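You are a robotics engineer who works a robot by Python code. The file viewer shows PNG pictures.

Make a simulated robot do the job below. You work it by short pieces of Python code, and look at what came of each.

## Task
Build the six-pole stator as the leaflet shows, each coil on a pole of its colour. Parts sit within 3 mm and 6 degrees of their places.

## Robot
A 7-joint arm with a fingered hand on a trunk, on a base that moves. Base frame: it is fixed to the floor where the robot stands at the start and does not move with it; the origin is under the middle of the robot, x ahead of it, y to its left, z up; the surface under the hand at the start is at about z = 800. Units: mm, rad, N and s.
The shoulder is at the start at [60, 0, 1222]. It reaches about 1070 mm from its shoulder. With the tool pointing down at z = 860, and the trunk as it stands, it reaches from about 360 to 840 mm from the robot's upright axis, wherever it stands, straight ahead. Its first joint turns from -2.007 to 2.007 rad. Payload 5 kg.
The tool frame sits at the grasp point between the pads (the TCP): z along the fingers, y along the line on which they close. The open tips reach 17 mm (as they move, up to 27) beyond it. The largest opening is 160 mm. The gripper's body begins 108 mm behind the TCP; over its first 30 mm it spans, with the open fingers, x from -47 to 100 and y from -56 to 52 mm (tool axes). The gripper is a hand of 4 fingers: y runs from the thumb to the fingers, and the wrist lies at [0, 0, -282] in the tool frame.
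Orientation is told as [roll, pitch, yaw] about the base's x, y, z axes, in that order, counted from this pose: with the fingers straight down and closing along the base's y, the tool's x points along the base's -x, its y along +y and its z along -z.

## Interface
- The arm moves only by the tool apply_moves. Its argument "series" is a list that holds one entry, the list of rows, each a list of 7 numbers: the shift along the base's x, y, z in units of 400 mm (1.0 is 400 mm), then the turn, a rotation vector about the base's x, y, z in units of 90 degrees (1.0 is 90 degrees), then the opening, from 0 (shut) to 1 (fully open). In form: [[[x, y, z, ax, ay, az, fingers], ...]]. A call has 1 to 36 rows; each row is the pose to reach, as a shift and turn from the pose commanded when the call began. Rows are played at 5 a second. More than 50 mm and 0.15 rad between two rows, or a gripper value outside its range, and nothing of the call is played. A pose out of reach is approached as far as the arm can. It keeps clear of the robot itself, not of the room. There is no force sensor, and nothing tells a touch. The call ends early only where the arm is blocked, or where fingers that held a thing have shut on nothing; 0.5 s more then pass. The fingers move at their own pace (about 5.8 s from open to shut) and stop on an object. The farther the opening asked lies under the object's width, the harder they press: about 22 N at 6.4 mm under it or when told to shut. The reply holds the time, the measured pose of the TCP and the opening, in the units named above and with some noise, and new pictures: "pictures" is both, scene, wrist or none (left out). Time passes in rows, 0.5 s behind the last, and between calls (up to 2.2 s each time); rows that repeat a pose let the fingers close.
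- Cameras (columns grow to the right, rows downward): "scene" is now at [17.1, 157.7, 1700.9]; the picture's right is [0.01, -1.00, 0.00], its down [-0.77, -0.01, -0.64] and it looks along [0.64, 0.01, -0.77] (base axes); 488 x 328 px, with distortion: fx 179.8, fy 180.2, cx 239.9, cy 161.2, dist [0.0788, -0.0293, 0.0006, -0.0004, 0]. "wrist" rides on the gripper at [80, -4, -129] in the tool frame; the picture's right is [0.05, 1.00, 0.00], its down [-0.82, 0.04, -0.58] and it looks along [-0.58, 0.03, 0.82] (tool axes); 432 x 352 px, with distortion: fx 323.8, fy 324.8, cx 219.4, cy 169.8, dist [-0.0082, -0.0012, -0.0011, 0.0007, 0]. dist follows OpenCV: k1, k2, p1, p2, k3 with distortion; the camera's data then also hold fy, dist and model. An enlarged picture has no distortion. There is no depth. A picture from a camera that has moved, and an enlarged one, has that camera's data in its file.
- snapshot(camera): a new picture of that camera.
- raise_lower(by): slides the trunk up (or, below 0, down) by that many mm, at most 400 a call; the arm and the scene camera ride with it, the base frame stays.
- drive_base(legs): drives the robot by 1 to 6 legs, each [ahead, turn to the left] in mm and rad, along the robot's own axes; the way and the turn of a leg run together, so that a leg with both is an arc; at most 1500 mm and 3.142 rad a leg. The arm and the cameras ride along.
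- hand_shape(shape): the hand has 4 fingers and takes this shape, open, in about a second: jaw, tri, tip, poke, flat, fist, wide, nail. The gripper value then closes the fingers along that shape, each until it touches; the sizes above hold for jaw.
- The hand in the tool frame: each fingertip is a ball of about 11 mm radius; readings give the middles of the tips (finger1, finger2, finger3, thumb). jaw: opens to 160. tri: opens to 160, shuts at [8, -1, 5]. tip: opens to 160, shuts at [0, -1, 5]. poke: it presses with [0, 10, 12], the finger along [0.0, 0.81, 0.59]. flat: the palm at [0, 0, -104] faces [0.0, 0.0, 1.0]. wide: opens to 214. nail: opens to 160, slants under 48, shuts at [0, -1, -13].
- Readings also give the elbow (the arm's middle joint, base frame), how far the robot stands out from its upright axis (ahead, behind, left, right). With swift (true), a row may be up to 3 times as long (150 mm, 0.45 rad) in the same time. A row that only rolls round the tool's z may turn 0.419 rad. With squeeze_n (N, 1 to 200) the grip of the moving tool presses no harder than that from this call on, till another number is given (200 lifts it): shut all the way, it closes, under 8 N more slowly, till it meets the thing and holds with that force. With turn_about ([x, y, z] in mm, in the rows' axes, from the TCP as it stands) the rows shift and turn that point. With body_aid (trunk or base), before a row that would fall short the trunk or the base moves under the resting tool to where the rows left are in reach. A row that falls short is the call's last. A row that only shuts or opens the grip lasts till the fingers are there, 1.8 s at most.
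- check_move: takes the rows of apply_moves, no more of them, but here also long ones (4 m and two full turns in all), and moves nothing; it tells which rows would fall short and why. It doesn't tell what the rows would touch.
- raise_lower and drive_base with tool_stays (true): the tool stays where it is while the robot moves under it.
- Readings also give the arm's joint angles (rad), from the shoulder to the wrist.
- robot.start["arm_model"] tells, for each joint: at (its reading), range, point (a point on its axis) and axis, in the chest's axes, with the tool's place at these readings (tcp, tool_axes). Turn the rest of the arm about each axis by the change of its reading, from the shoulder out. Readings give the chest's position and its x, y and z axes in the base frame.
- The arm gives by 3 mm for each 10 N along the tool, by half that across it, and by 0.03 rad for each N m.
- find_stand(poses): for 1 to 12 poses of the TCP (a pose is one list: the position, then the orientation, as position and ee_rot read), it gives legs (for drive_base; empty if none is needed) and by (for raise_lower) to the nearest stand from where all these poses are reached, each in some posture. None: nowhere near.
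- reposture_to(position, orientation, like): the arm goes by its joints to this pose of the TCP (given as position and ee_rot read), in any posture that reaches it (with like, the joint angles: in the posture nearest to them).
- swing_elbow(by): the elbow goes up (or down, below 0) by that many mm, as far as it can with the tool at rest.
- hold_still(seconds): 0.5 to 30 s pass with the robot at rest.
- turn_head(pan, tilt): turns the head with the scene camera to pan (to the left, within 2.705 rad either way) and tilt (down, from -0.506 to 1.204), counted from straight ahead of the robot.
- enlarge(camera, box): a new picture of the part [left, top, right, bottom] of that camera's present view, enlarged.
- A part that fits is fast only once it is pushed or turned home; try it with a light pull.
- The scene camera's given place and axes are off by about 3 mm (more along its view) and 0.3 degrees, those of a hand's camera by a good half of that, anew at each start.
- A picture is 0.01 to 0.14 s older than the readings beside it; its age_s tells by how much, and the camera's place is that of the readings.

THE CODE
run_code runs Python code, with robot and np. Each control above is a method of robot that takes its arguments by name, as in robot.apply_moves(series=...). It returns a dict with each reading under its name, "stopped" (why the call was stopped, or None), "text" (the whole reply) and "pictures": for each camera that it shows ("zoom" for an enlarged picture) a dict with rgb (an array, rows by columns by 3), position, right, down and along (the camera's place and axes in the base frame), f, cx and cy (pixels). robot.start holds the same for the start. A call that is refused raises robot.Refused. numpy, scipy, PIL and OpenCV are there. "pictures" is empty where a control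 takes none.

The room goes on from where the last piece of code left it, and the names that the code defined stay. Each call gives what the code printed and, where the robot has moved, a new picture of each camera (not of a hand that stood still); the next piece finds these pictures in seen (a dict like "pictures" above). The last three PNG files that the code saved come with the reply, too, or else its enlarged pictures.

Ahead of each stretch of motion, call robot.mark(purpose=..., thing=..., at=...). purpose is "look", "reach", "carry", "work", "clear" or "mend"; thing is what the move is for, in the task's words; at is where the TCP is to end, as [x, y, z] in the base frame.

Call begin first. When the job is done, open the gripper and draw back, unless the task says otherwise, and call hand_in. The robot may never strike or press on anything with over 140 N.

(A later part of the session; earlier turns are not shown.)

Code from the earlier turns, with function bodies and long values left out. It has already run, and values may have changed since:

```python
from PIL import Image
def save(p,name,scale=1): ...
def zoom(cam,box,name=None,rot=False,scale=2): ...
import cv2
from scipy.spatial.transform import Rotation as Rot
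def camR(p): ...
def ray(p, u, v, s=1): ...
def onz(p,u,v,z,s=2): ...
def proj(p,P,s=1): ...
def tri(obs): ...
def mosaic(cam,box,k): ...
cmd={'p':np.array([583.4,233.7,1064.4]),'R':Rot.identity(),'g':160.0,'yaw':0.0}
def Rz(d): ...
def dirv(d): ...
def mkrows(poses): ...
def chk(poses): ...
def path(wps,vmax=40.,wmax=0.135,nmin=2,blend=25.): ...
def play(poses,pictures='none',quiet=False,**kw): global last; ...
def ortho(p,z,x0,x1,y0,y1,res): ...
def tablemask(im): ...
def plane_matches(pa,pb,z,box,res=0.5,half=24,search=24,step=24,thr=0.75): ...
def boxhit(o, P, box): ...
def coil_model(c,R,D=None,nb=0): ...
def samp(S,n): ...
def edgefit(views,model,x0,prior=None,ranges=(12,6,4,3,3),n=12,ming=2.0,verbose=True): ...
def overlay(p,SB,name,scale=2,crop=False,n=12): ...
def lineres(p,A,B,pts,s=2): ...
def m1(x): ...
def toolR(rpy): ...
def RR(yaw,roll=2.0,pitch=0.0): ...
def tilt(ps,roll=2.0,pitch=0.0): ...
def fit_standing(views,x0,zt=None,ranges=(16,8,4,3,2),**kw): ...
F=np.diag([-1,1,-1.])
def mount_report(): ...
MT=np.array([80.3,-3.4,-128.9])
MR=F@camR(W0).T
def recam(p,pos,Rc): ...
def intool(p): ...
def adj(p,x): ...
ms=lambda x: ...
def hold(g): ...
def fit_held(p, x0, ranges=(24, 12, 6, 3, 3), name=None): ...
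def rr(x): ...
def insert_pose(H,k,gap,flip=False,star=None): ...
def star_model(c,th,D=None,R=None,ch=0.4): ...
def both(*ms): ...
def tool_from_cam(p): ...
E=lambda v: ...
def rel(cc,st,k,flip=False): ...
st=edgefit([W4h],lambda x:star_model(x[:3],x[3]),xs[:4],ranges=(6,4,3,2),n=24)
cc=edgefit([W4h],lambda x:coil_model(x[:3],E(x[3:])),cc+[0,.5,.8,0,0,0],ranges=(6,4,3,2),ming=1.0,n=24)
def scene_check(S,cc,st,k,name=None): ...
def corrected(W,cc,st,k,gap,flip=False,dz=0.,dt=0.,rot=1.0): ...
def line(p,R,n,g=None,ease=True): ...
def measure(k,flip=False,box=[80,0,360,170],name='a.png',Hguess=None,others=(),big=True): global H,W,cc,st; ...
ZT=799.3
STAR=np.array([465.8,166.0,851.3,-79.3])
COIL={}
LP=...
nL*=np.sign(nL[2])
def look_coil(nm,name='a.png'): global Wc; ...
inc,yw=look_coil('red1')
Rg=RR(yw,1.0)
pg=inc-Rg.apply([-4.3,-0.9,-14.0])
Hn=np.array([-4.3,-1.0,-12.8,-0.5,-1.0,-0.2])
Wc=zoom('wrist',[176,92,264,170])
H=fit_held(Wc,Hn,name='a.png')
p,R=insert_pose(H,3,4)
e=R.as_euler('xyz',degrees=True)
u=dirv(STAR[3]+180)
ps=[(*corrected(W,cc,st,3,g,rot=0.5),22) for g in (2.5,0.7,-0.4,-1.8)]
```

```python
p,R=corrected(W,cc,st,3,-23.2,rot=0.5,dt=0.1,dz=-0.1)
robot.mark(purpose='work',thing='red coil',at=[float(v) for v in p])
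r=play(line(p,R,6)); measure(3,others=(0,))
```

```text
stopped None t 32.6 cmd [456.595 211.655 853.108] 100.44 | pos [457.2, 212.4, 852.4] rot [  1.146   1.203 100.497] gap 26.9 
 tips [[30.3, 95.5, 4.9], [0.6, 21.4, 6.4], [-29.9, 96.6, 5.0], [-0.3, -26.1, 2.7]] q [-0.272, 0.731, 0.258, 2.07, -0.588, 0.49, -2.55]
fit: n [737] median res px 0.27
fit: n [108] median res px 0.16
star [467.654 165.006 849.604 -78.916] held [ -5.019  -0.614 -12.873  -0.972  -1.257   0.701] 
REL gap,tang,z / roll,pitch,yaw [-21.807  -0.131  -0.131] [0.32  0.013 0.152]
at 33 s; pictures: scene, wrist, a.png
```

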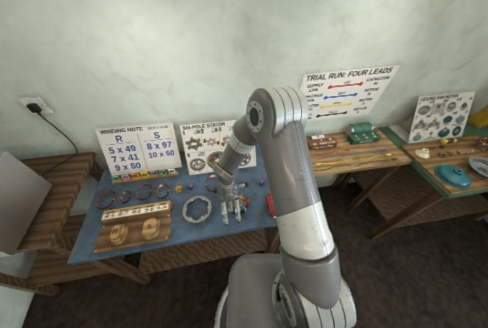

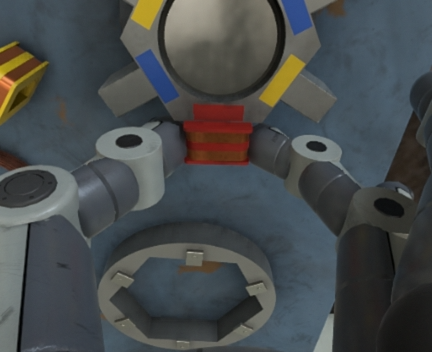

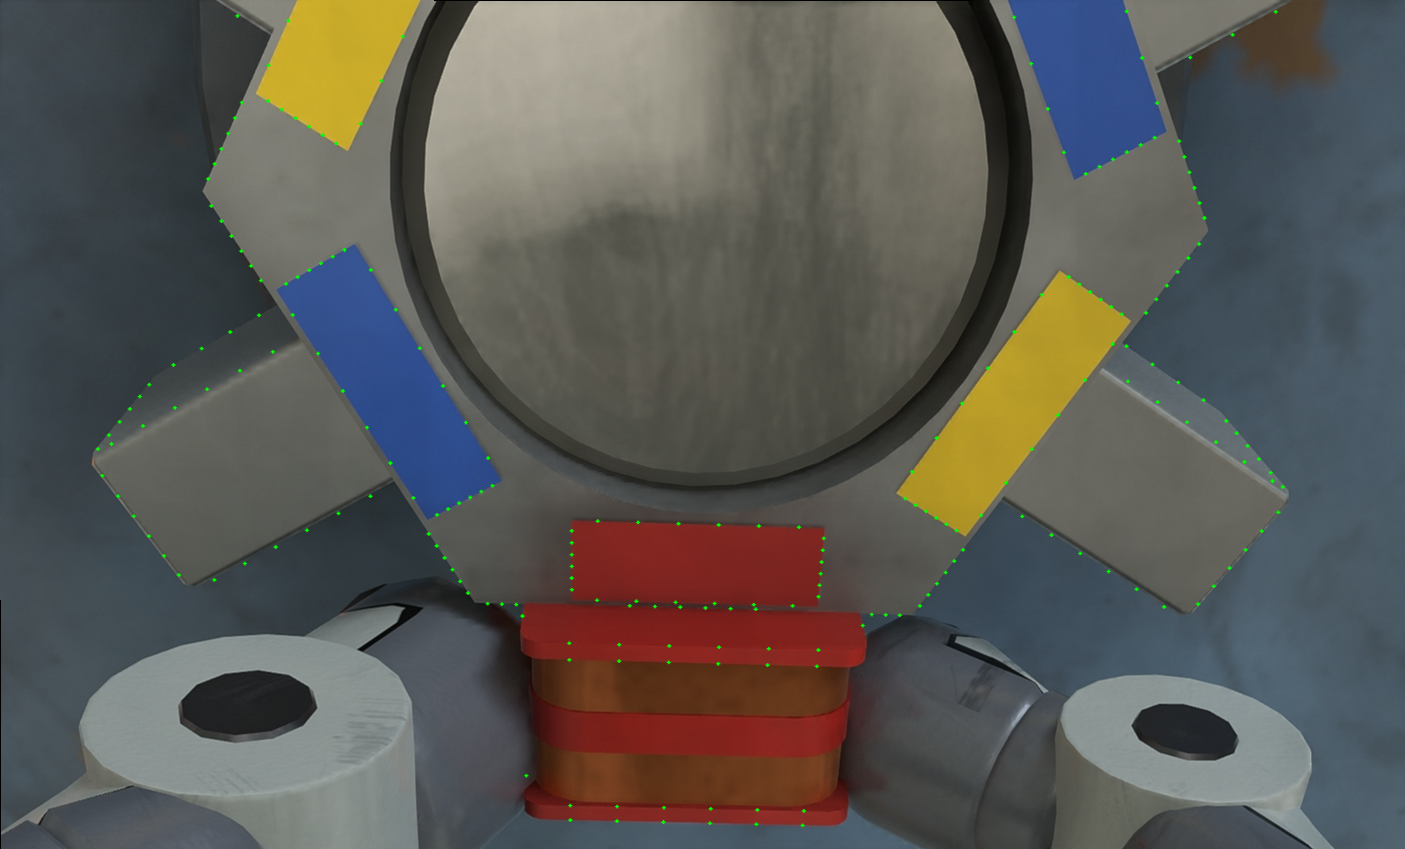

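```python
def sph(c,r,n=300):
    i=np.arange(n)+.5; ph=np.arccos(1-2*i/n); t=np.pi*(1+5**.5)*i
    return np.array(c)+r*np.stack([np.cos(t)*np.sin(ph),np.sin(t)*np.sin(ph),np.cos(ph)],1)
def caps(a,b,r,n=8): return np.concatenate([sph(np.array(a)*(1-t)+np.array(b)*t,r) for t in np.linspace(0,1,n)])
def cyl(c,r,L):
    t=np.linspace(0,2*np.pi,48,endpoint=False)
    return np.concatenate([np.stack([0*t+x,rr_*np.cos(t),rr_*np.sin(t)],1) for x,rr_ in [(x,r) for x in np.linspace(-L,L,11)]+[(s*L,r*f) for s in(-1,1) for f in(.3,.55,.8)]])+c
def handpts(open_=0.,spare=(0,.5,1)):
    o=open_; P={}
    P['finger']=np.concatenate([caps((0,21.5+o,5.5),(0,42.7+o,-10.5),10),cyl((0,42.7+o,-10.5),10.8,11),caps((0,42.7+o,-10.5),(0,57.3+o*.6,-49.7),10.5,5),cyl((0,57.3+o*.6,-49.7),12,12)])
    P['thumb']=np.concatenate([caps((0,-26-o,2.7),(0,-35.8-o,-17.3),12),cyl((0,-35.8-o,-17.3),13.2,13.5),caps((0,-35.8-o,-17.3),(0,-59-o*.6,-52),13,5),cyl((0,-59-o*.6,-52),16,16)])
    sp=[]
    for s in spare:
        tip=np.array([0,124,-14.5])*(1-s)+np.array([0,93,5.5])*s+np.array([0,1.5,2])*4*s*(1-s)
        for x in(-30,30): sp.append(caps(tip+[x,0,0],np.array([x,35,-104]),10.5,10))
    P['spare']=np.concatenate(sp)
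    g=np.array(np.meshgrid(np.linspace(-80,100,10),np.linspace(-56,52,6),[-108,-140])).reshape(3,-1).T; P['body']=g
    return {k:v@F for k,v in P.items()}
def sdf(P,box):
    R,c,h=box; q=np.abs((P-c)@R)-h; return np.linalg.norm(np.maximum(q,0),axis=1)+np.minimum(q.max(1),0)
def world(on,stand):
    B={}
    for k in on: M=Rz(STAR[3]+60*k).as_matrix(); B['coil%d'%k]=(M,STAR[:3]+M@[43,0,-11],np.array([9,15,19.]))
    for i,b in enumerate(star_model(STAR[:3],STAR[3])[1]): B['star%d'%i]=b
    for nm in stand: c=COIL[nm]; B[nm]=(Rz(c[2]).as_matrix(),np.r_[c[:2],ZT+19],np.array([9,15,19.]))
    I=np.eye(3); T=Rz(10).as_matrix()
    B['table']=(I,np.array([600,300,ZT-50]),np.array([500,900,50.])); B['loop']=(T,np.array([610,318,ZT+5]),np.array([60,46,5.5])); B['loop2']=(T,np.array([553,600,ZT+5]),np.array([48,37,5.5]))
    for i in range(3): B['ring%d'%i]=(Rz(60*i).as_matrix(),np.array([440,384,ZT+12]),np.array([76,40,12.]))
    B['rack']=(T,np.array([660,640,ZT+22]),np.array([18,100,22.])); B['former']=(T,np.array([400,640,ZT+15]),np.array([75,125,15.]))
    ex=np.cross([0,0,1],nL); ex/=np.linalg.norm(ex); B['leaflet']=(np.stack([nL,ex,np.cross(nL,ex)],1),LP[2]-nL*5,np.array([5,900,400.]))
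    B['tray']=(T,np.array([440,-35,ZT+8]),np.array([75,50,8.]))
    return B
def clear(p,R,B,open_=0,spare=(0,.5,1),top=3):
    out=[]
    for k,P in handpts(open_,spare).items():
        Q=R.apply(P)+p
        for nm,b in B.items(): out.append((round(float(sdf(Q,b).min()),1),k,nm))
    return sorted(out)[:top]
def Hfor(pitch,flip,d=5.,h=10.):
    # pitch: outward lean of the hand; d: pinch outward of the coil's middle; h: pinch above the hole's axis
    s=-1 if flip else 1; R=RR(0,1.0,s*pitch)
    c=np.array([0,-0.8,-4.2])+R.inv().apply([-s*d,0,-h]); return np.r_[c,R.inv().as_euler('xyz',degrees=True)]
Bw=world([0,2],[])
for pitch in(0,10,15,20,25,30):
    for h in(9,12):
        p,R=insert_pose(Hfor(pitch,False,5,h),1,-21.6); print(pitch,h,clear(p,R,Bw,0,top=2),clear(p,R,Bw,3.5,top=2))
Wv=mosaic('wrist',[0,60,432,260],3); q=recam(Wv,F@MT,F@MR); im=Wv['rgb'].copy()
for k in('finger','thumb'):
    m=np.zeros(im.shape[:2],'uint8')
    for u_,v_ in proj(q,handpts()[k]): cv2.circle(m,(int(u_),int(v_)),0,255,-1)
    m=cv2.morphologyEx(m,cv2.MORPH_CLOSE,cv2.getStructuringElement(cv2.MORPH_ELLIPSE,(41,41))); cv2.drawContours(im,cv2.findContours(m,cv2.RETR_EXTERNAL,cv2.CHAIN_APPROX_NONE)[0],-1,(0,255,0),1)
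Image.fromarray(im).save('a.png')
```

```text
0 9 [(-2.3, 'thumb', 'coil0'), (-1.4, 'finger', 'coil2')] [(-2.2, 'thumb', 'coil0'), (-0.6, 'finger', 'coil2')]
0 12 [(-0.6, 'finger', 'coil2'), (0.3, 'thumb', 'coil0')] [(-1.0, 'thumb', 'coil0'), (-0.5, 'finger', 'coil2')]
10 9 [(-0.2, 'finger', 'coil2'), (-0.1, 'thumb', 'coil0')] [(-0.3, 'thumb', 'coil0'), (0.5, 'finger', 'coil2')]
10 12 [(0.8, 'finger', 'coil2'), (1.5, 'thumb', 'coil0')] [(-0.2, 'thumb', 'coil0'), (0.6, 'finger', 'coil2')]
15 9 [(0.4, 'finger', 'coil2'), (0.9, 'thumb', 'coil0')] [(0.3, 'thumb', 'coil0'), (1.1, 'finger', 'coil2')]
15 12 [(1.7, 'finger', 'coil2'), (2.0, 'thumb', 'coil0')] [(0.3, 'thumb', 'coil0'), (1.1, 'finger', 'coil2')]
20 9 [(0.8, 'finger', 'coil2'), (1.9, 'thumb', 'coil0')] [(0.5, 'thumb', 'coil0'), (1.5, 'finger', 'coil2')]
20 12 [(2.3, 'finger', 'coil2'), (2.3, 'thumb', 'coil0')] [(0.5, 'thumb', 'coil0'), (1.5, 'finger', 'coil2')]
25 9 [(1.6, 'finger', 'coil2'), (2.3, 'thumb', 'coil0')] [(0.5, 'thumb', 'coil0'), (2.0, 'finger', 'coil2')]
25 12 [(2.3, 'thumb', 'coil0'), (3.1, 'finger', 'coil2')] [(0.5, 'thumb', 'coil0'), (2.0, 'finger', 'coil2')]
30 9 [(2.4, 'thumb', 'coil0'), (2.6, 'finger', 'coil2')] [(0.6, 'thumb', 'coil0'), (2.4, 'finger', 'coil2')]
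30 12 [(2.4, 'thumb', 'coil0'), (3.6, 'finger', 'coil2')] [(0.6, 'thumb', 'coil0'), (2.4, 'finger', 'coil2')]
at 33 s; pictures: a.png
```

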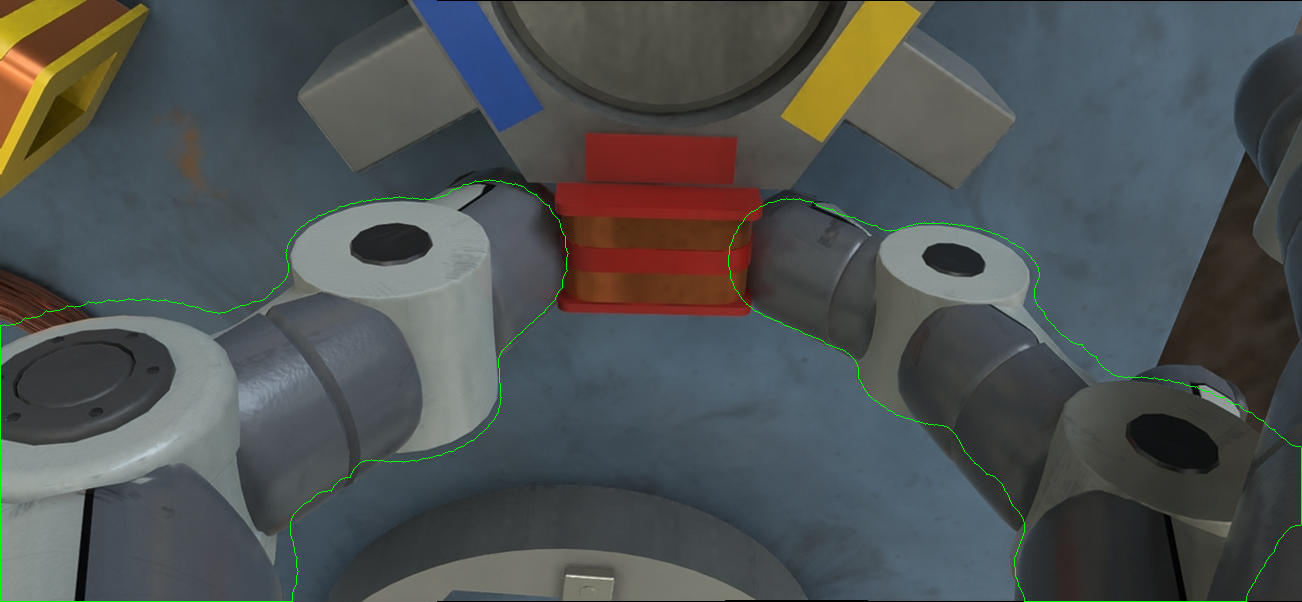

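```python
def pick_pose(Hh,c,psi):
    R=Rz(psi)*E(Hh[3:]).inv(); return np.array(c)-R.apply(Hh[:3]),R
def short(t): return t.split('\n')[0][:200]
PIT=20
for nm,on,stand in[('yel2',[0,3],['yel1','blu1','blu2']),('yel1',[0,3,1],['blu1','blu2']),('blu2',[0,1,3,4,2],['blu1']),('blu1',[0,1,3,4,2],['blu2'])]:
    for add in(0,180):
        for flip in(False,True):
            for pit in((PIT,) if nm[0]=='b' else (10,PIT)):
                c=COIL[nm]; p,R=pick_pose(Hfor(pit,flip,5,12),np.r_[c[:2],ZT+19],c[2]+add)
                print(nm,'psi',round(c[2]+add),'flip',flip,'pitch',pit,clear(p,R,world(on,stand),6,top=2),short(chk([(np.array([520,250,930]),RR((100+c[2]+add)/2,0),40),(p+[0,0,50],R,40),(p,R,40)])))
for k in(1,4,2,5):
    for flip in(False,True):
        Hh=Hfor(PIT,flip,5,11); p,R=insert_pose(Hh,k,8,flip); ps_=R.as_euler('xyz',degrees=True)[2]
        print(k,flip,round(ps_),short(chk([(np.array([520,250,930]),RR(30,0),40),(np.array([520,200,930]),RR((30+ps_)/2,0),40),(p+[0,0,40],R,40),(p,R,40),(*insert_pose(Hh,k,-23,flip),40)])))
```

```text
yel2 psi -26 flip False pitch 10 [(5.2, 'spare', 'loop'), (15.7, 'spare', 'table')] every row is in reach
yel2 psi -26 flip False pitch 20 [(0.1, 'spare', 'loop'), (10.6, 'spare', 'table')] every row is in reach
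yel2 psi -26 flip True pitch 10 [(5.1, 'spare', 'loop'), (15.6, 'spare', 'table')] every row is in reach
yel2 psi -26 flip True pitch 20 [(0.1, 'spare', 'loop'), (10.6, 'spare', 'table')] every row is in reach
yel2 psi 154 flip False pitch 10 [(-10.8, 'spare', 'star3'), (-9.6, 'spare', 'star1')] would fall short: row 2, 3 (row 2: joint 7 at its end (1 is at the shoulder); short by 28.0 mm and 0.209 rad; another posture of the arm reaches the last pose; with body_aid the robot looks for a plac
yel2 psi 154 flip False pitch 20 [(-10.9, 'spare', 'star3'), (-10.7, 'spare', 'star1')] every row is in reach
yel2 psi 154 flip True pitch 10 [(-6.6, 'spare', 'star2'), (-3.4, 'spare', 'coil0')] would fall short: row 2, 3 (row 2: joint 7 at its end (1 is at the shoulder); short by 58.0 mm and 0.367 rad; another posture of the arm reaches the last pose; with body_aid the robot looks for a plac
yel2 psi 154 flip True pitch 20 [(-6.6, 'spare', 'star2'), (0.0, 'spare', 'coil0')] would fall short: row 2, 3 (row 2: joint 7 at its end (1 is at the shoulder); short by 60.0 mm and 0.471 rad; another posture of the arm reaches the last pose; with body_aid the robot looks for a plac
yel1 psi 4 flip False pitch 10 [(-2.0, 'thumb', 'blu1'), (5.2, 'spare', 'loop2')] every row is in reach
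yel1 psi 4 flip False pitch 20 [(-2.4, 'thumb', 'blu1'), (0.1, 'spare', 'loop2')] would fall short: row 2, 3 (row 2: the arm is stretched; short by 7.0 mm and 0.017 rad; no clear posture reaches the last pose from here; it does with the base 100.0 mm ahead and 0.0 to the left; it d
yel1 psi 4 flip True pitch 10 [(4.0, 'thumb', 'blu1'), (5.1, 'spare', 'loop2')] every row is in reach
yel1 psi 4 flip True pitch 20 [(0.1, 'spare', 'loop2'), (6.6, 'thumb', 'blu1')] every row is in reach
yel1 psi 184 flip False pitch 10 [(0.2, 'finger', 'blu1'), (5.2, 'spare', 'ring0')] would fall short: row 2, 3 (row 2: joint 7 at its end (1 is at the shoulder); short by 258.0 mm and 0.768 rad; another posture of the arm reaches the last pose; with body_aid the robot looks for a pla
yel1 psi 184 flip False pitch 20 [(2.1, 'finger', 'blu1'), (4.4, 'spare', 'ring0')] would fall short: row 2, 3 (row 2: joint 7 at its end (1 is at the shoulder); short by 258.0 mm and 0.82 rad; another posture of the arm reaches the last pose; with body_aid the robot looks for a plac
yel1 psi 184 flip True pitch 10 [(-4.2, 'finger', 'blu1'), (15.6, 'spare', 'table')] would fall short: row 2, 3 (row 2: joint 7 at its end (1 is at the shoulder); short by 261.0 mm and 0.785 rad; another posture of the arm reaches the last pose; with body_aid the robot looks for a pla
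yel1 psi 184 flip True pitch 20 [(-5.9, 'finger', 'blu1'), (10.6, 'spare', 'table')] would fall short: row 2, 3 (row 2: joint 7 at its end (1 is at the shoulder); short by 261.0 mm and 0.855 rad; no clear posture reaches the last pose from here; it does with the base 100.0 mm ahead an
blu2 psi 42 flip False pitch 20 [(10.0, 'spare', 'coil0'), (10.6, 'spare', 'table')] every row is in reach
blu2 psi 42 flip True pitch 20 [(8.0, 'spare', 'star0'), (10.2, 'spare', 'coil0')] every row is in reach
blu2 psi 222 flip False pitch 20 [(10.6, 'spare', 'table'), (19.9, 'thumb', 'table')] would fall short: row 1, 2, 3 (row 1: joint 7 at its end (1 is at the shoulder); short by 32.0 mm and 0.314 rad; another posture of the arm reaches the last pose; with body_aid the robot looks for a p
blu2 psi 222 flip True pitch 20 [(10.6, 'spare', 'table'), (19.9, 'thumb', 'table')] would fall short: row 1, 2, 3 (row 1: joint 7 at its end (1 is at the shoulder); short by 32.0 mm and 0.314 rad; another posture of the arm reaches the last pose; with body_aid the robot looks for a p
blu1 psi -28 flip False pitch 20 [(-7.9, 'spare', 'rack'), (2.8, 'spare', 'leaflet')] every row is in reach
blu1 psi -28 flip True pitch 20 [(5.6, 'spare', 'rack'), (9.5, 'spare', 'loop2')] every row is in reach
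blu1 psi 152 flip False pitch 20 [(-12.0, 'spare', 'ring0'), (-5.5, 'spare', 'ring2')] would fall short: row 2 (row 2: joint 7 at its end (1 is at the shoulder); short by 19.0 mm and 0.052 rad; another posture of the arm reaches the last pose; with body_aid the robot looks for a place f
blu1 psi 152 flip True pitch 20 [(0.1, 'spare', 'loop'), (7.1, 'spare', 'ring0')] would fall short: row 2, 3 (row 2: joint 7 at its end (1 is at the shoulder); short by 152.0 mm and 0.419 rad; another posture of the arm reaches the last pose; with body_aid the robot looks for a pla
1 False -19 every row is in reach
1 True 161 would fall short: row 3, 4, 5 (row 3: joint 7 at its end (1 is at the shoulder); short by 39.0 mm and 0.663 rad; another posture of the arm reaches the last pose; with body_aid the robot looks for a p
4 False 161 every row is in reach
4 True -19 every row is in reach
2 False 41 every row is in reach
2 True -139 would fall short: row 3, 4, 5 (row 3: joint 7 at its end (1 is at the shoulder); short by 15.0 mm and 1.78 rad; another posture of the arm reaches the last pose; with body_aid the robot looks for a pl
5 False -139 would fall short: row 3, 4 (row 3: joint 4 at its end (1 is at the shoulder); short by 22.0 mm and 0.646 rad; another posture of the arm reaches the last pose; with body_aid the robot looks for a plac
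5 True 41 would fall short: row 3 (row 3: joint 4 at its end (1 is at the shoulder); short by 10.0 mm and 0.017 rad; another posture of the arm reaches the last pose; with body_aid the robot looks for a place f
at 33 s; pictures: scene, wrist
```

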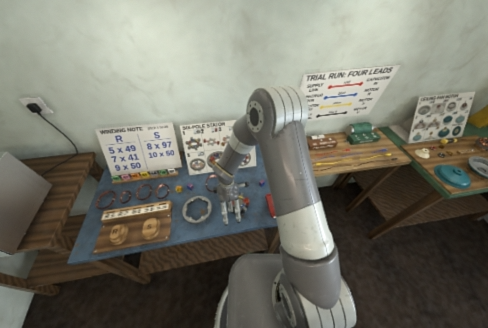

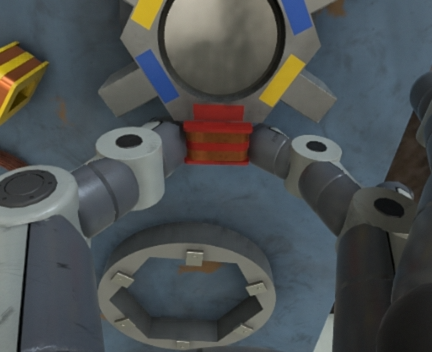

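```python
robot.mark(purpose='clear',thing='red coil',at=[float(v) for v in cmd['p']+[0,0,40]])
ps=hold(42)+[(cmd['p']+u*d+[0,0,z],cmd['R'],42) for d,z in((0.8,6),(1.5,20),(2,40))]
r=play(ps,quiet=True)
Hp=Hfor(13,False,5,12); c=COIL['yel2']; pg,Rg=pick_pose(Hp,np.r_[c[:2],ZT+19],c[2]); e=Rg.as_euler('xyz',degrees=True)
robot.mark(purpose='reach',thing='yellow coil',at=[float(v) for v in pg])
ps=tilt(path([(cmd['p']+[25,0,10],75,44),(pg+[-12,0,62],e[2]+15,44),(pg+[0,0,40],e[2],44)],vmax=45,wmax=0.14,blend=40),e[0],e[1]); print(len(ps))
r=play(ps)
inc,yw=look_coil('yel2')
z=zoom('scene',[195,160,275,220],'b.png')
```

```text
18
stopped None t 39.0 cmd [573.374 216.229 874.405] -25.79 | pos [572.8, 216.0, 873.4] rot [  1.089  12.892 -25.726] gap 43.9 
 tips [[29.8, 124.5, -14.5], [0.5, 31.3, 6.0], [-30.1, 122.4, -12.6], [0.3, -33.7, 3.8]] q [-0.356, 0.89, -0.059, 1.597, 0.038, 0.967, -1.279]
fit: n [137] median res px 0.13
yel2 by camera [564.756 217.044 -26.305 800.7  ] in commanded frame [566.76  217.453 819.891] -26.353679065669866
at 39 s; pictures: scene, wrist, a.png, b.png
```

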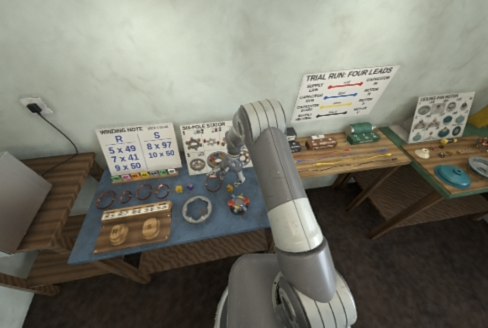

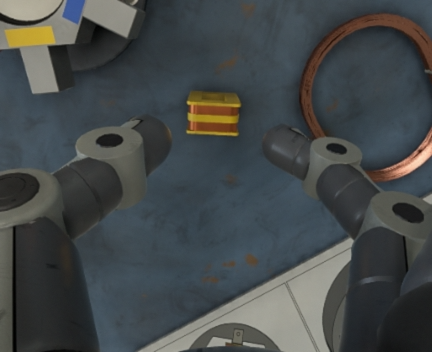

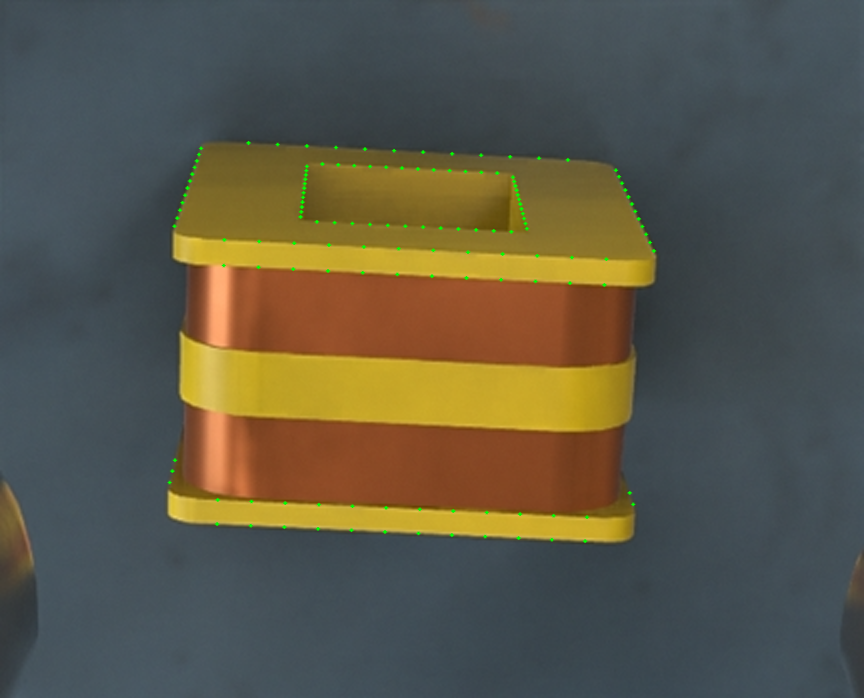

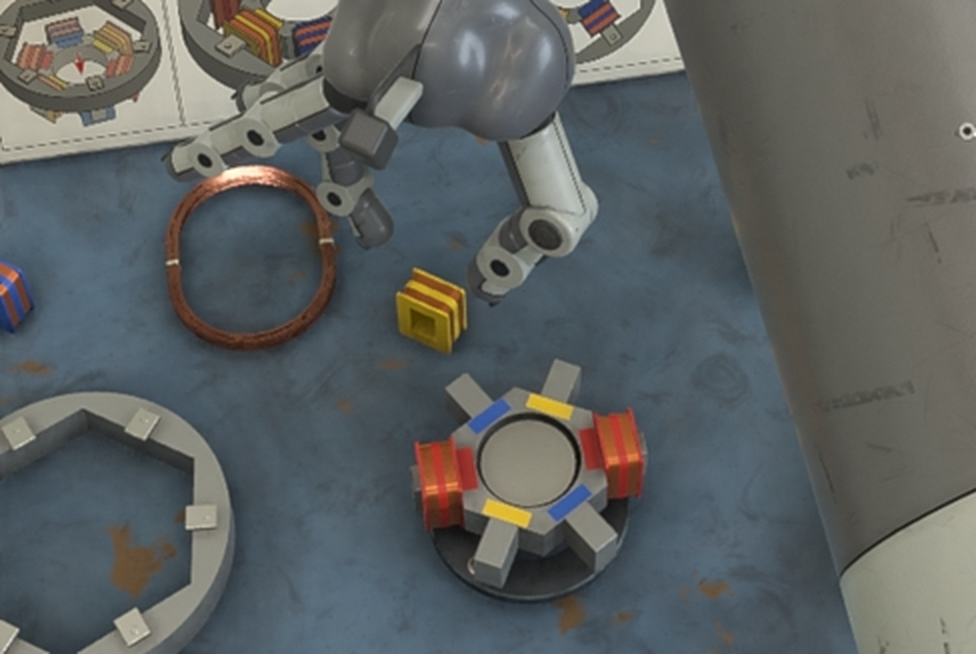

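```python
def do_pick(Hp,inc,yw):
    global H,Wc
    pg,Rg=pick_pose(Hp,inc+[0,0,0.7],yw)
    r=play(line(pg,Rg,4,38)+[(pg,Rg,22)])
    Wc=zoom('wrist',[170,86,266,176]); H=fit_held(Wc,Hp,name='a.png'); print('planned',Hp,'held',H)
do_pick(Hp,inc,yw)
z=zoom('scene',[195,160,255,205],'b.png')
```

```text
stopped None t 41.2 cmd [572.412 215.464 836.696] -26.35 | pos [571.6, 214.5, 836.8] rot [  0.859  13.006 -26.241] gap 26.8 
 tips [[29.6, 113.7, -5.7], [0.4, 22.7, 5.9], [-29.7, 114.5, -6.2], [-0.4, -24.0, 4.5]] q [-0.346, 0.96, -0.047, 1.58, 0.063, 0.906, -1.267]
fit: n [133] median res px 0.11
planned [ -2.172  -1.024 -17.015  -1.026 -12.998   0.231] held [ -1.67   -0.27  -17.024  -1.744 -14.608   0.453]
at 41 s; pictures: scene, wrist, a.png, b.png
```

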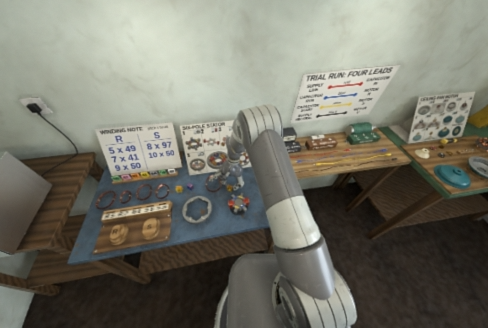

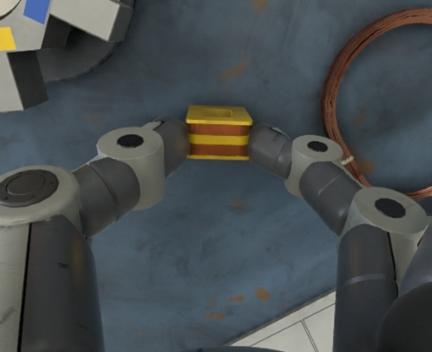

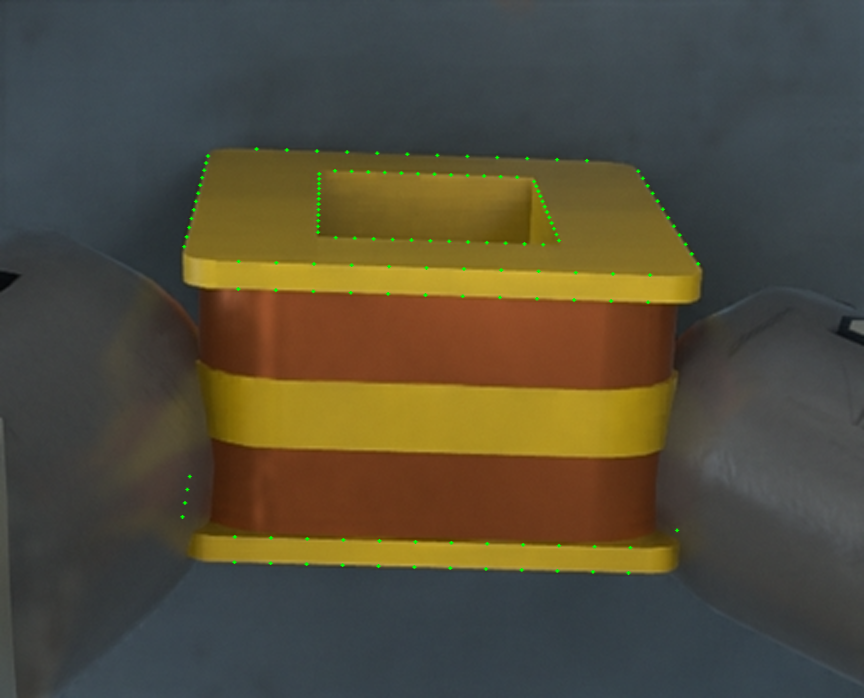

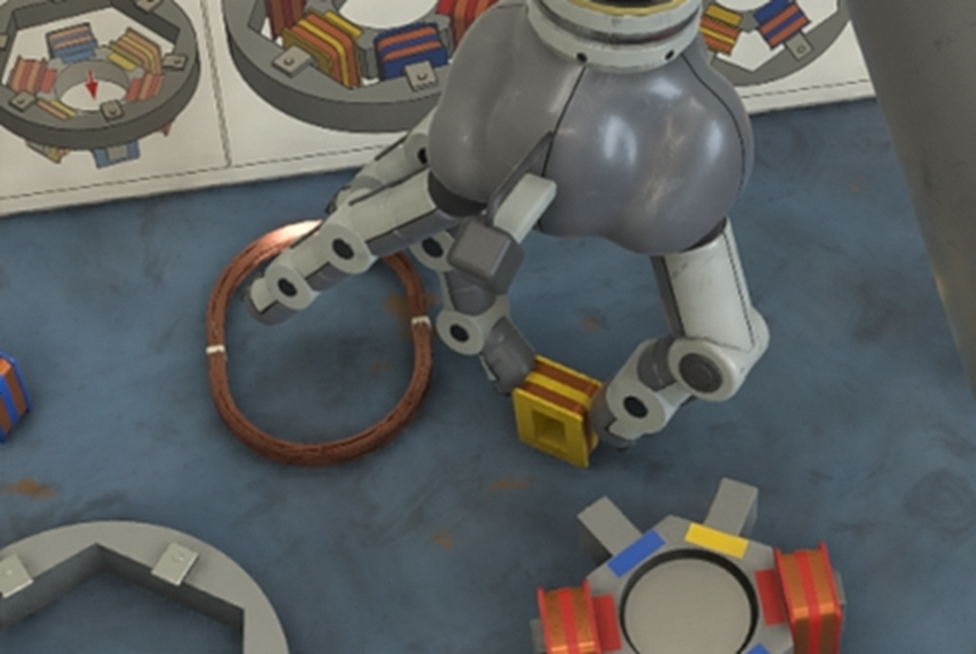

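```python
def coilpts():
    g=np.array(np.meshgrid(np.linspace(-9,9,4),np.linspace(-15,15,7),np.linspace(-19,19,7))).reshape(3,-1).T; return g
def path_clear(ps,B,held=True,open_=0,spare=(1,)):
    worst=(99,);wc=(99,); prev=(cmd['p'],cmd['R'])
    for i,(p,R,g) in enumerate(ps):
        for t in(.5,1):
            pp=prev[0]+(p-prev[0])*t; Rr=Rot.from_rotvec((R*prev[1].inv()).as_rotvec()*t)*prev[1]
            worst=min(worst,clear(pp,Rr,B,open_,spare,1)[0]+(i,))
            if held:
                Q=pp+Rr.apply(H[:3]+E(H[3:]).apply(coilpts())); wc=min(wc,min((round(float(sdf(Q,b).min()),1),nm,i) for nm,b in B.items() if nm!='table'))
        prev=(p,R)
    return worst,wc
STAR=np.array([466.2,165.9,851.3,-79.2]); K=1; FL=False
p,R=insert_pose(H,K,4,FL); e=R.as_euler('xyz',degrees=True); u=dirv(STAR[3]+60*K)
ps=tilt(path([(cmd['p']+[0,-4,22],cmd['yaw'],22),(p+u*20+[0,0,1],e[2],22),(p,e[2],22)],vmax=28,blend=20),e[0],e[1]); pc=path_clear(ps,world([0,3],['yel1','blu1','blu2'])); print(len(ps),pc)
print('at home',clear(*insert_pose(H,K,-21.6,FL),world([0,3],[])))
assert pc[0][0]>2 and pc[1][0]>3
robot.mark(purpose='carry',thing='yellow coil',at=[float(v) for v in insert_pose(H,K,-21.6,FL)[0]])
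r=play(ps); measure(K,FL,others=(0,3))
```

```text
6 ((11.3, 'spare', 'loop', 0), (4.3, 'star2', 5))
at home [(1.3, 'thumb', 'coil0'), (3.7, 'thumb', 'star1'), (3.7, 'thumb', 'star3')]
stopped None t 42.9 cmd [536.443 141.193 856.352] -19.21 | pos [536.1, 141.2, 856.0] rot [  1.547  14.668 -19.366] gap 26.6 
 tips [[29.9, 100.3, 3.0], [0.4, 22.7, 5.9], [-30.2, 99.8, 3.1], [-0.4, -24.0, 4.5]] q [-0.229, 0.855, -0.035, 1.751, 0.031, 0.888, -1.473]
fit: n [491] median res px 0.42
fit: n [243] median res px 0.17
star [465.276 165.417 851.306 -79.131] held [ -1.757  -0.222 -17.033  -1.639 -14.321   0.421] 
REL gap,tang,z / roll,pitch,yaw [4.273 0.717 0.258] [-0.006  0.461 -0.291]
at 43 s; pictures: scene, wrist, a.png
```

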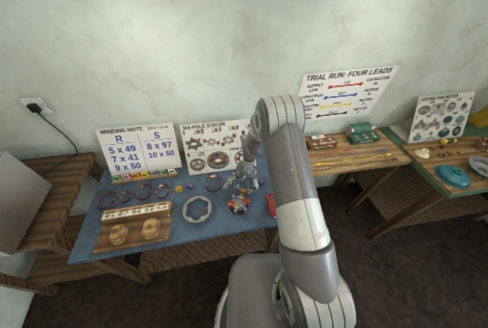

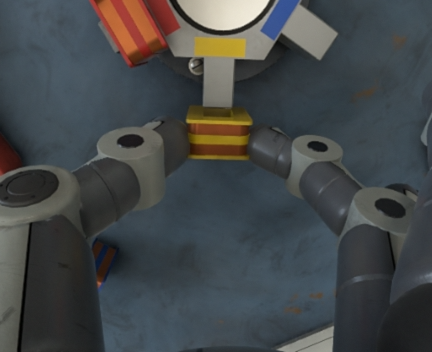

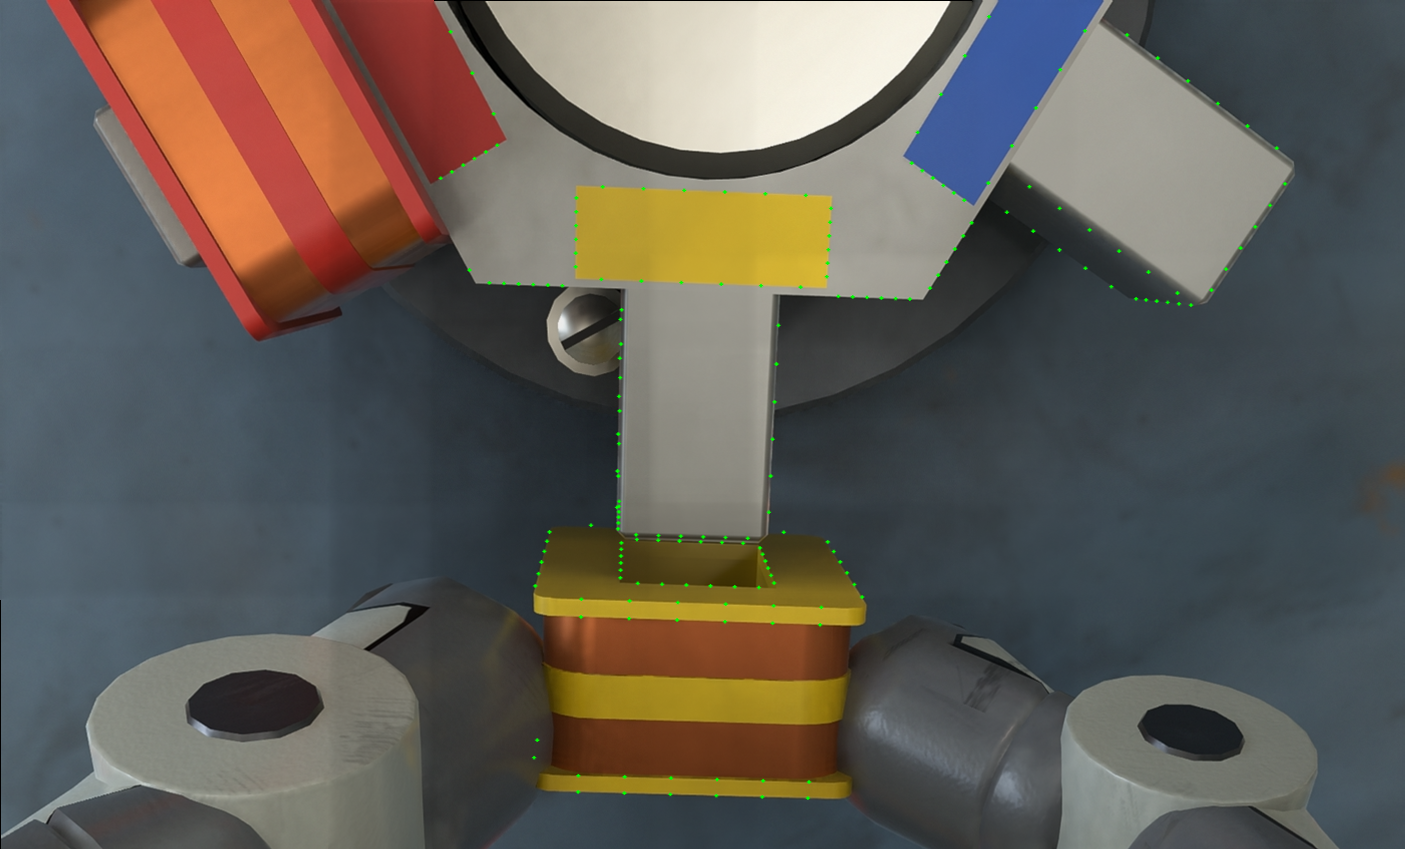

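```python
ps=[(*corrected(W,cc,st,K,g,FL,rot=0.5,dt=0.08),22) for g in (2.2,0.6,-0.5,-1.8)]
r=play(ps); measure(K,FL,others=(0,3))
```

```text
stopped None t 43.9 cmd [530.45  142.638 856.154] -19.07 | pos [531.4, 143.1, 855.6] rot [  1.719  14.381 -19.022] gap 26.6 
 tips [[29.9, 100.3, 3.0], [0.4, 22.7, 5.9], [-30.2, 99.8, 3.1], [-0.4, -24.0, 4.5]] q [-0.232, 0.845, -0.031, 1.775, 0.038, 0.864, -1.47]
fit: n [506] median res px 0.29
fit: n [202] median res px 0.11
star [465.693 164.778 850.224 -79.004] held [ -1.67   -0.266 -17.079  -1.722 -13.976   0.404] 
REL gap,tang,z / roll,pitch,yaw [-1.13  -0.391 -0.334] [-0.043  0.366  0.013]
at 44 s; pictures: scene, wrist, a.png
```

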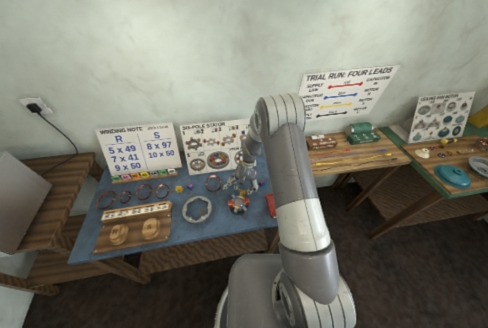

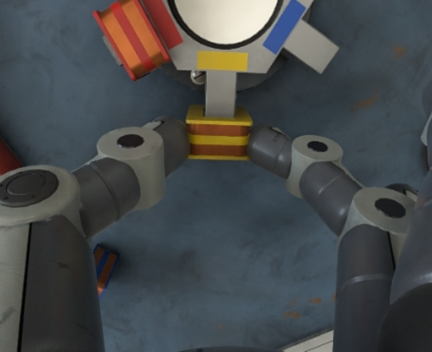

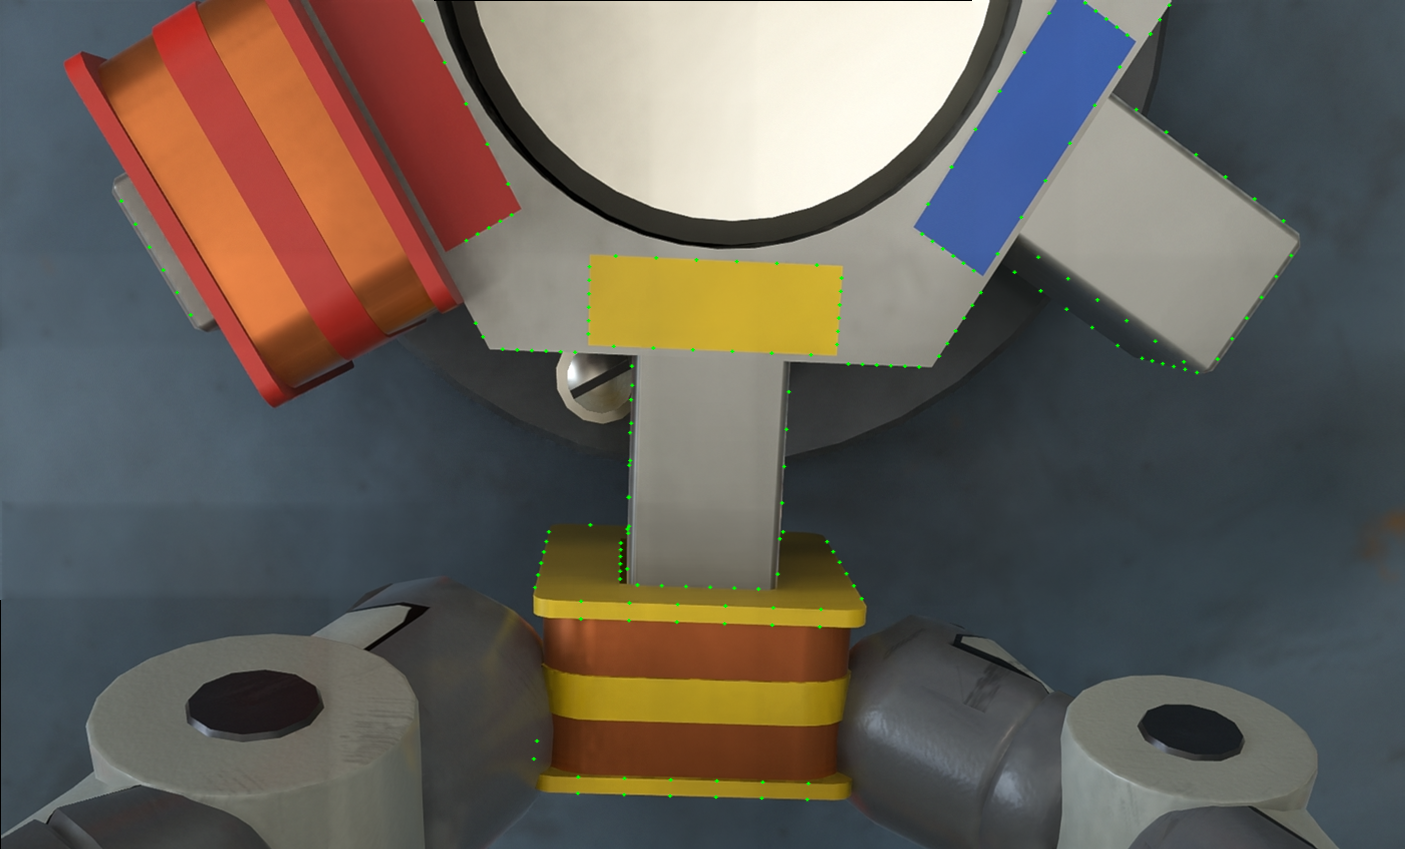

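```python
p,R=corrected(W,cc,st,K,-22.7,FL,rot=0.5)
robot.mark(purpose='work',thing='yellow coil',at=[float(v) for v in p])
r=play(line(p,R,6)); measure(K,FL,others=(0,3))
```

```text
stopped None t 45.4 cmd [510.131 150.041 856.536] -19.07 | pos [511.1, 149.3, 855.7] rot [  1.719  14.267 -19.022] gap 26.5 
 tips [[29.9, 100.3, 3.0], [0.4, 22.7, 5.9], [-30.2, 99.8, 3.1], [-0.4, -24.0, 4.5]] q [-0.246, 0.815, -0.021, 1.84, 0.058, 0.815, -1.445]
fit: n [606] median res px 0.14
fit: n [134] median res px 0.08
star [463.979 165.749 852.288 -79.307] held [ -1.368  -0.148 -17.131  -1.684 -14.587   0.098] 
REL gap,tang,z / roll,pitch,yaw [-21.624   0.168  -0.057] [ 0.029 -0.315  0.03 ]
at 45 s; pictures: scene, wrist, a.png
```

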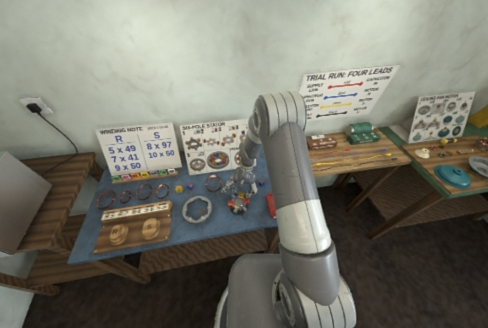

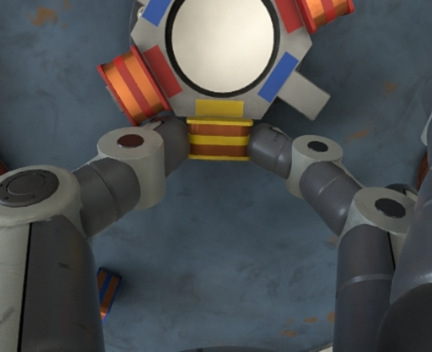

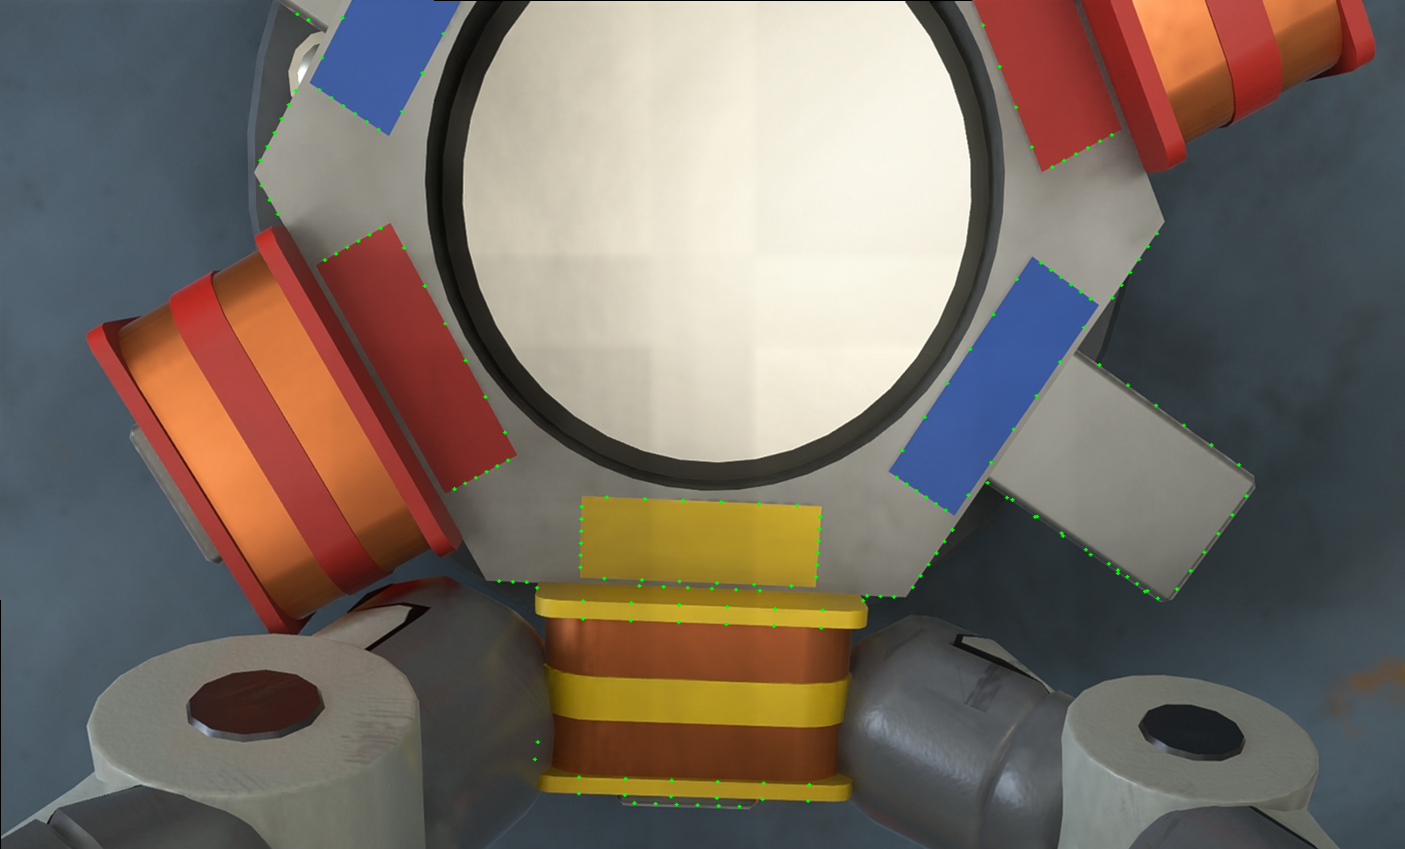

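```python
def release(thing,side=0.0):
    t=dirv(STAR[3]+60*K+90)*side
    robot.mark(purpose='clear',thing=thing,at=[float(v) for v in cmd['p']+u*3+[0,0,36]])
    ps=hold(33)+[(cmd['p']+u*d+t+[0,0,z],cmd['R'],g) for d,z,g in((1.2,5,33),(1.8,17,33),(3,36,38))]
    return play(ps)
release('yellow coil',0.5)
K=4; FL=True; Hp=Hfor(15,FL,5.2,12); c=COIL['yel1']; pg,Rg=pick_pose(Hp,np.r_[c[:2],ZT+19],c[2]); e=Rg.as_euler('xyz',degrees=True)
robot.mark(purpose='reach',thing='yellow coil',at=[float(v) for v in pg])
Wt=mosaic('wrist',[80,0,360,170],3); save(Wt,'c.png')
ps=tilt(path([(cmd['p']+[4,40,8],cmd['yaw']+3,42),(pg+[-3,-35,58],e[2],42),(pg+[0,0,40],e[2],42)],vmax=45,wmax=0.14,blend=40),e[0],e[1]); print(len(ps),path_clear(ps,world([0,1,3],['yel1','blu1','blu2']),False,6,(0,)))
r=play(ps)
inc,yw=look_coil('yel1')
pg,Rg=pick_pose(Hp,inc,yw); print(clear(pg,Rg,world([0,1,3],['blu1']),6),clear(pg+[0,0,10],Rg,world([0,1,3],['blu1']),7))
```

```text
stopped None t 47.1 cmd [513.129 149.527 892.536] -19.07 | pos [513.6, 150.6, 893.1] rot [  1.776  14.439 -18.965] gap 38.3 
 tips [[29.9, 117.7, -9.8], [0.4, 29.3, 5.9], [-29.8, 118.3, -9.8], [-0.3, -30.9, 4.7]] q [-0.248, 0.744, -0.026, 1.848, 0.021, 0.89, -1.449]
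10 ((20.5, 'thumb', 'coil1', 0), (99,))
stopped None t 49.7 cmd [553.301 504.825 874.37 ] 3.92 | pos [554.1, 505.1, 875.5] rot [  1.031 -14.954   3.953] gap 42.1 
 tips [[30.0, 123.6, -12.9], [-0.7, 30.9, 5.8], [-30.1, 123.7, -14.0], [-0.3, -33.8, 3.6]] q [-0.993, 1.009, -0.204, 1.365, -0.185, 0.681, -0.908]
fit: n [135] median res px 0.15
yel1 by camera [558.997 502.773   3.289 798.792] in commanded frame [558.53  503.123 817.956] 3.4141414961092664
[(2.3, 'spare', 'loop2'), (5.5, 'thumb', 'blu1'), (12.8, 'spare', 'table')] [(8.4, 'thumb', 'blu1'), (12.3, 'spare', 'loop2'), (22.8, 'spare', 'table')]
at 50 s; pictures: scene, wrist, c.png, a.png
```

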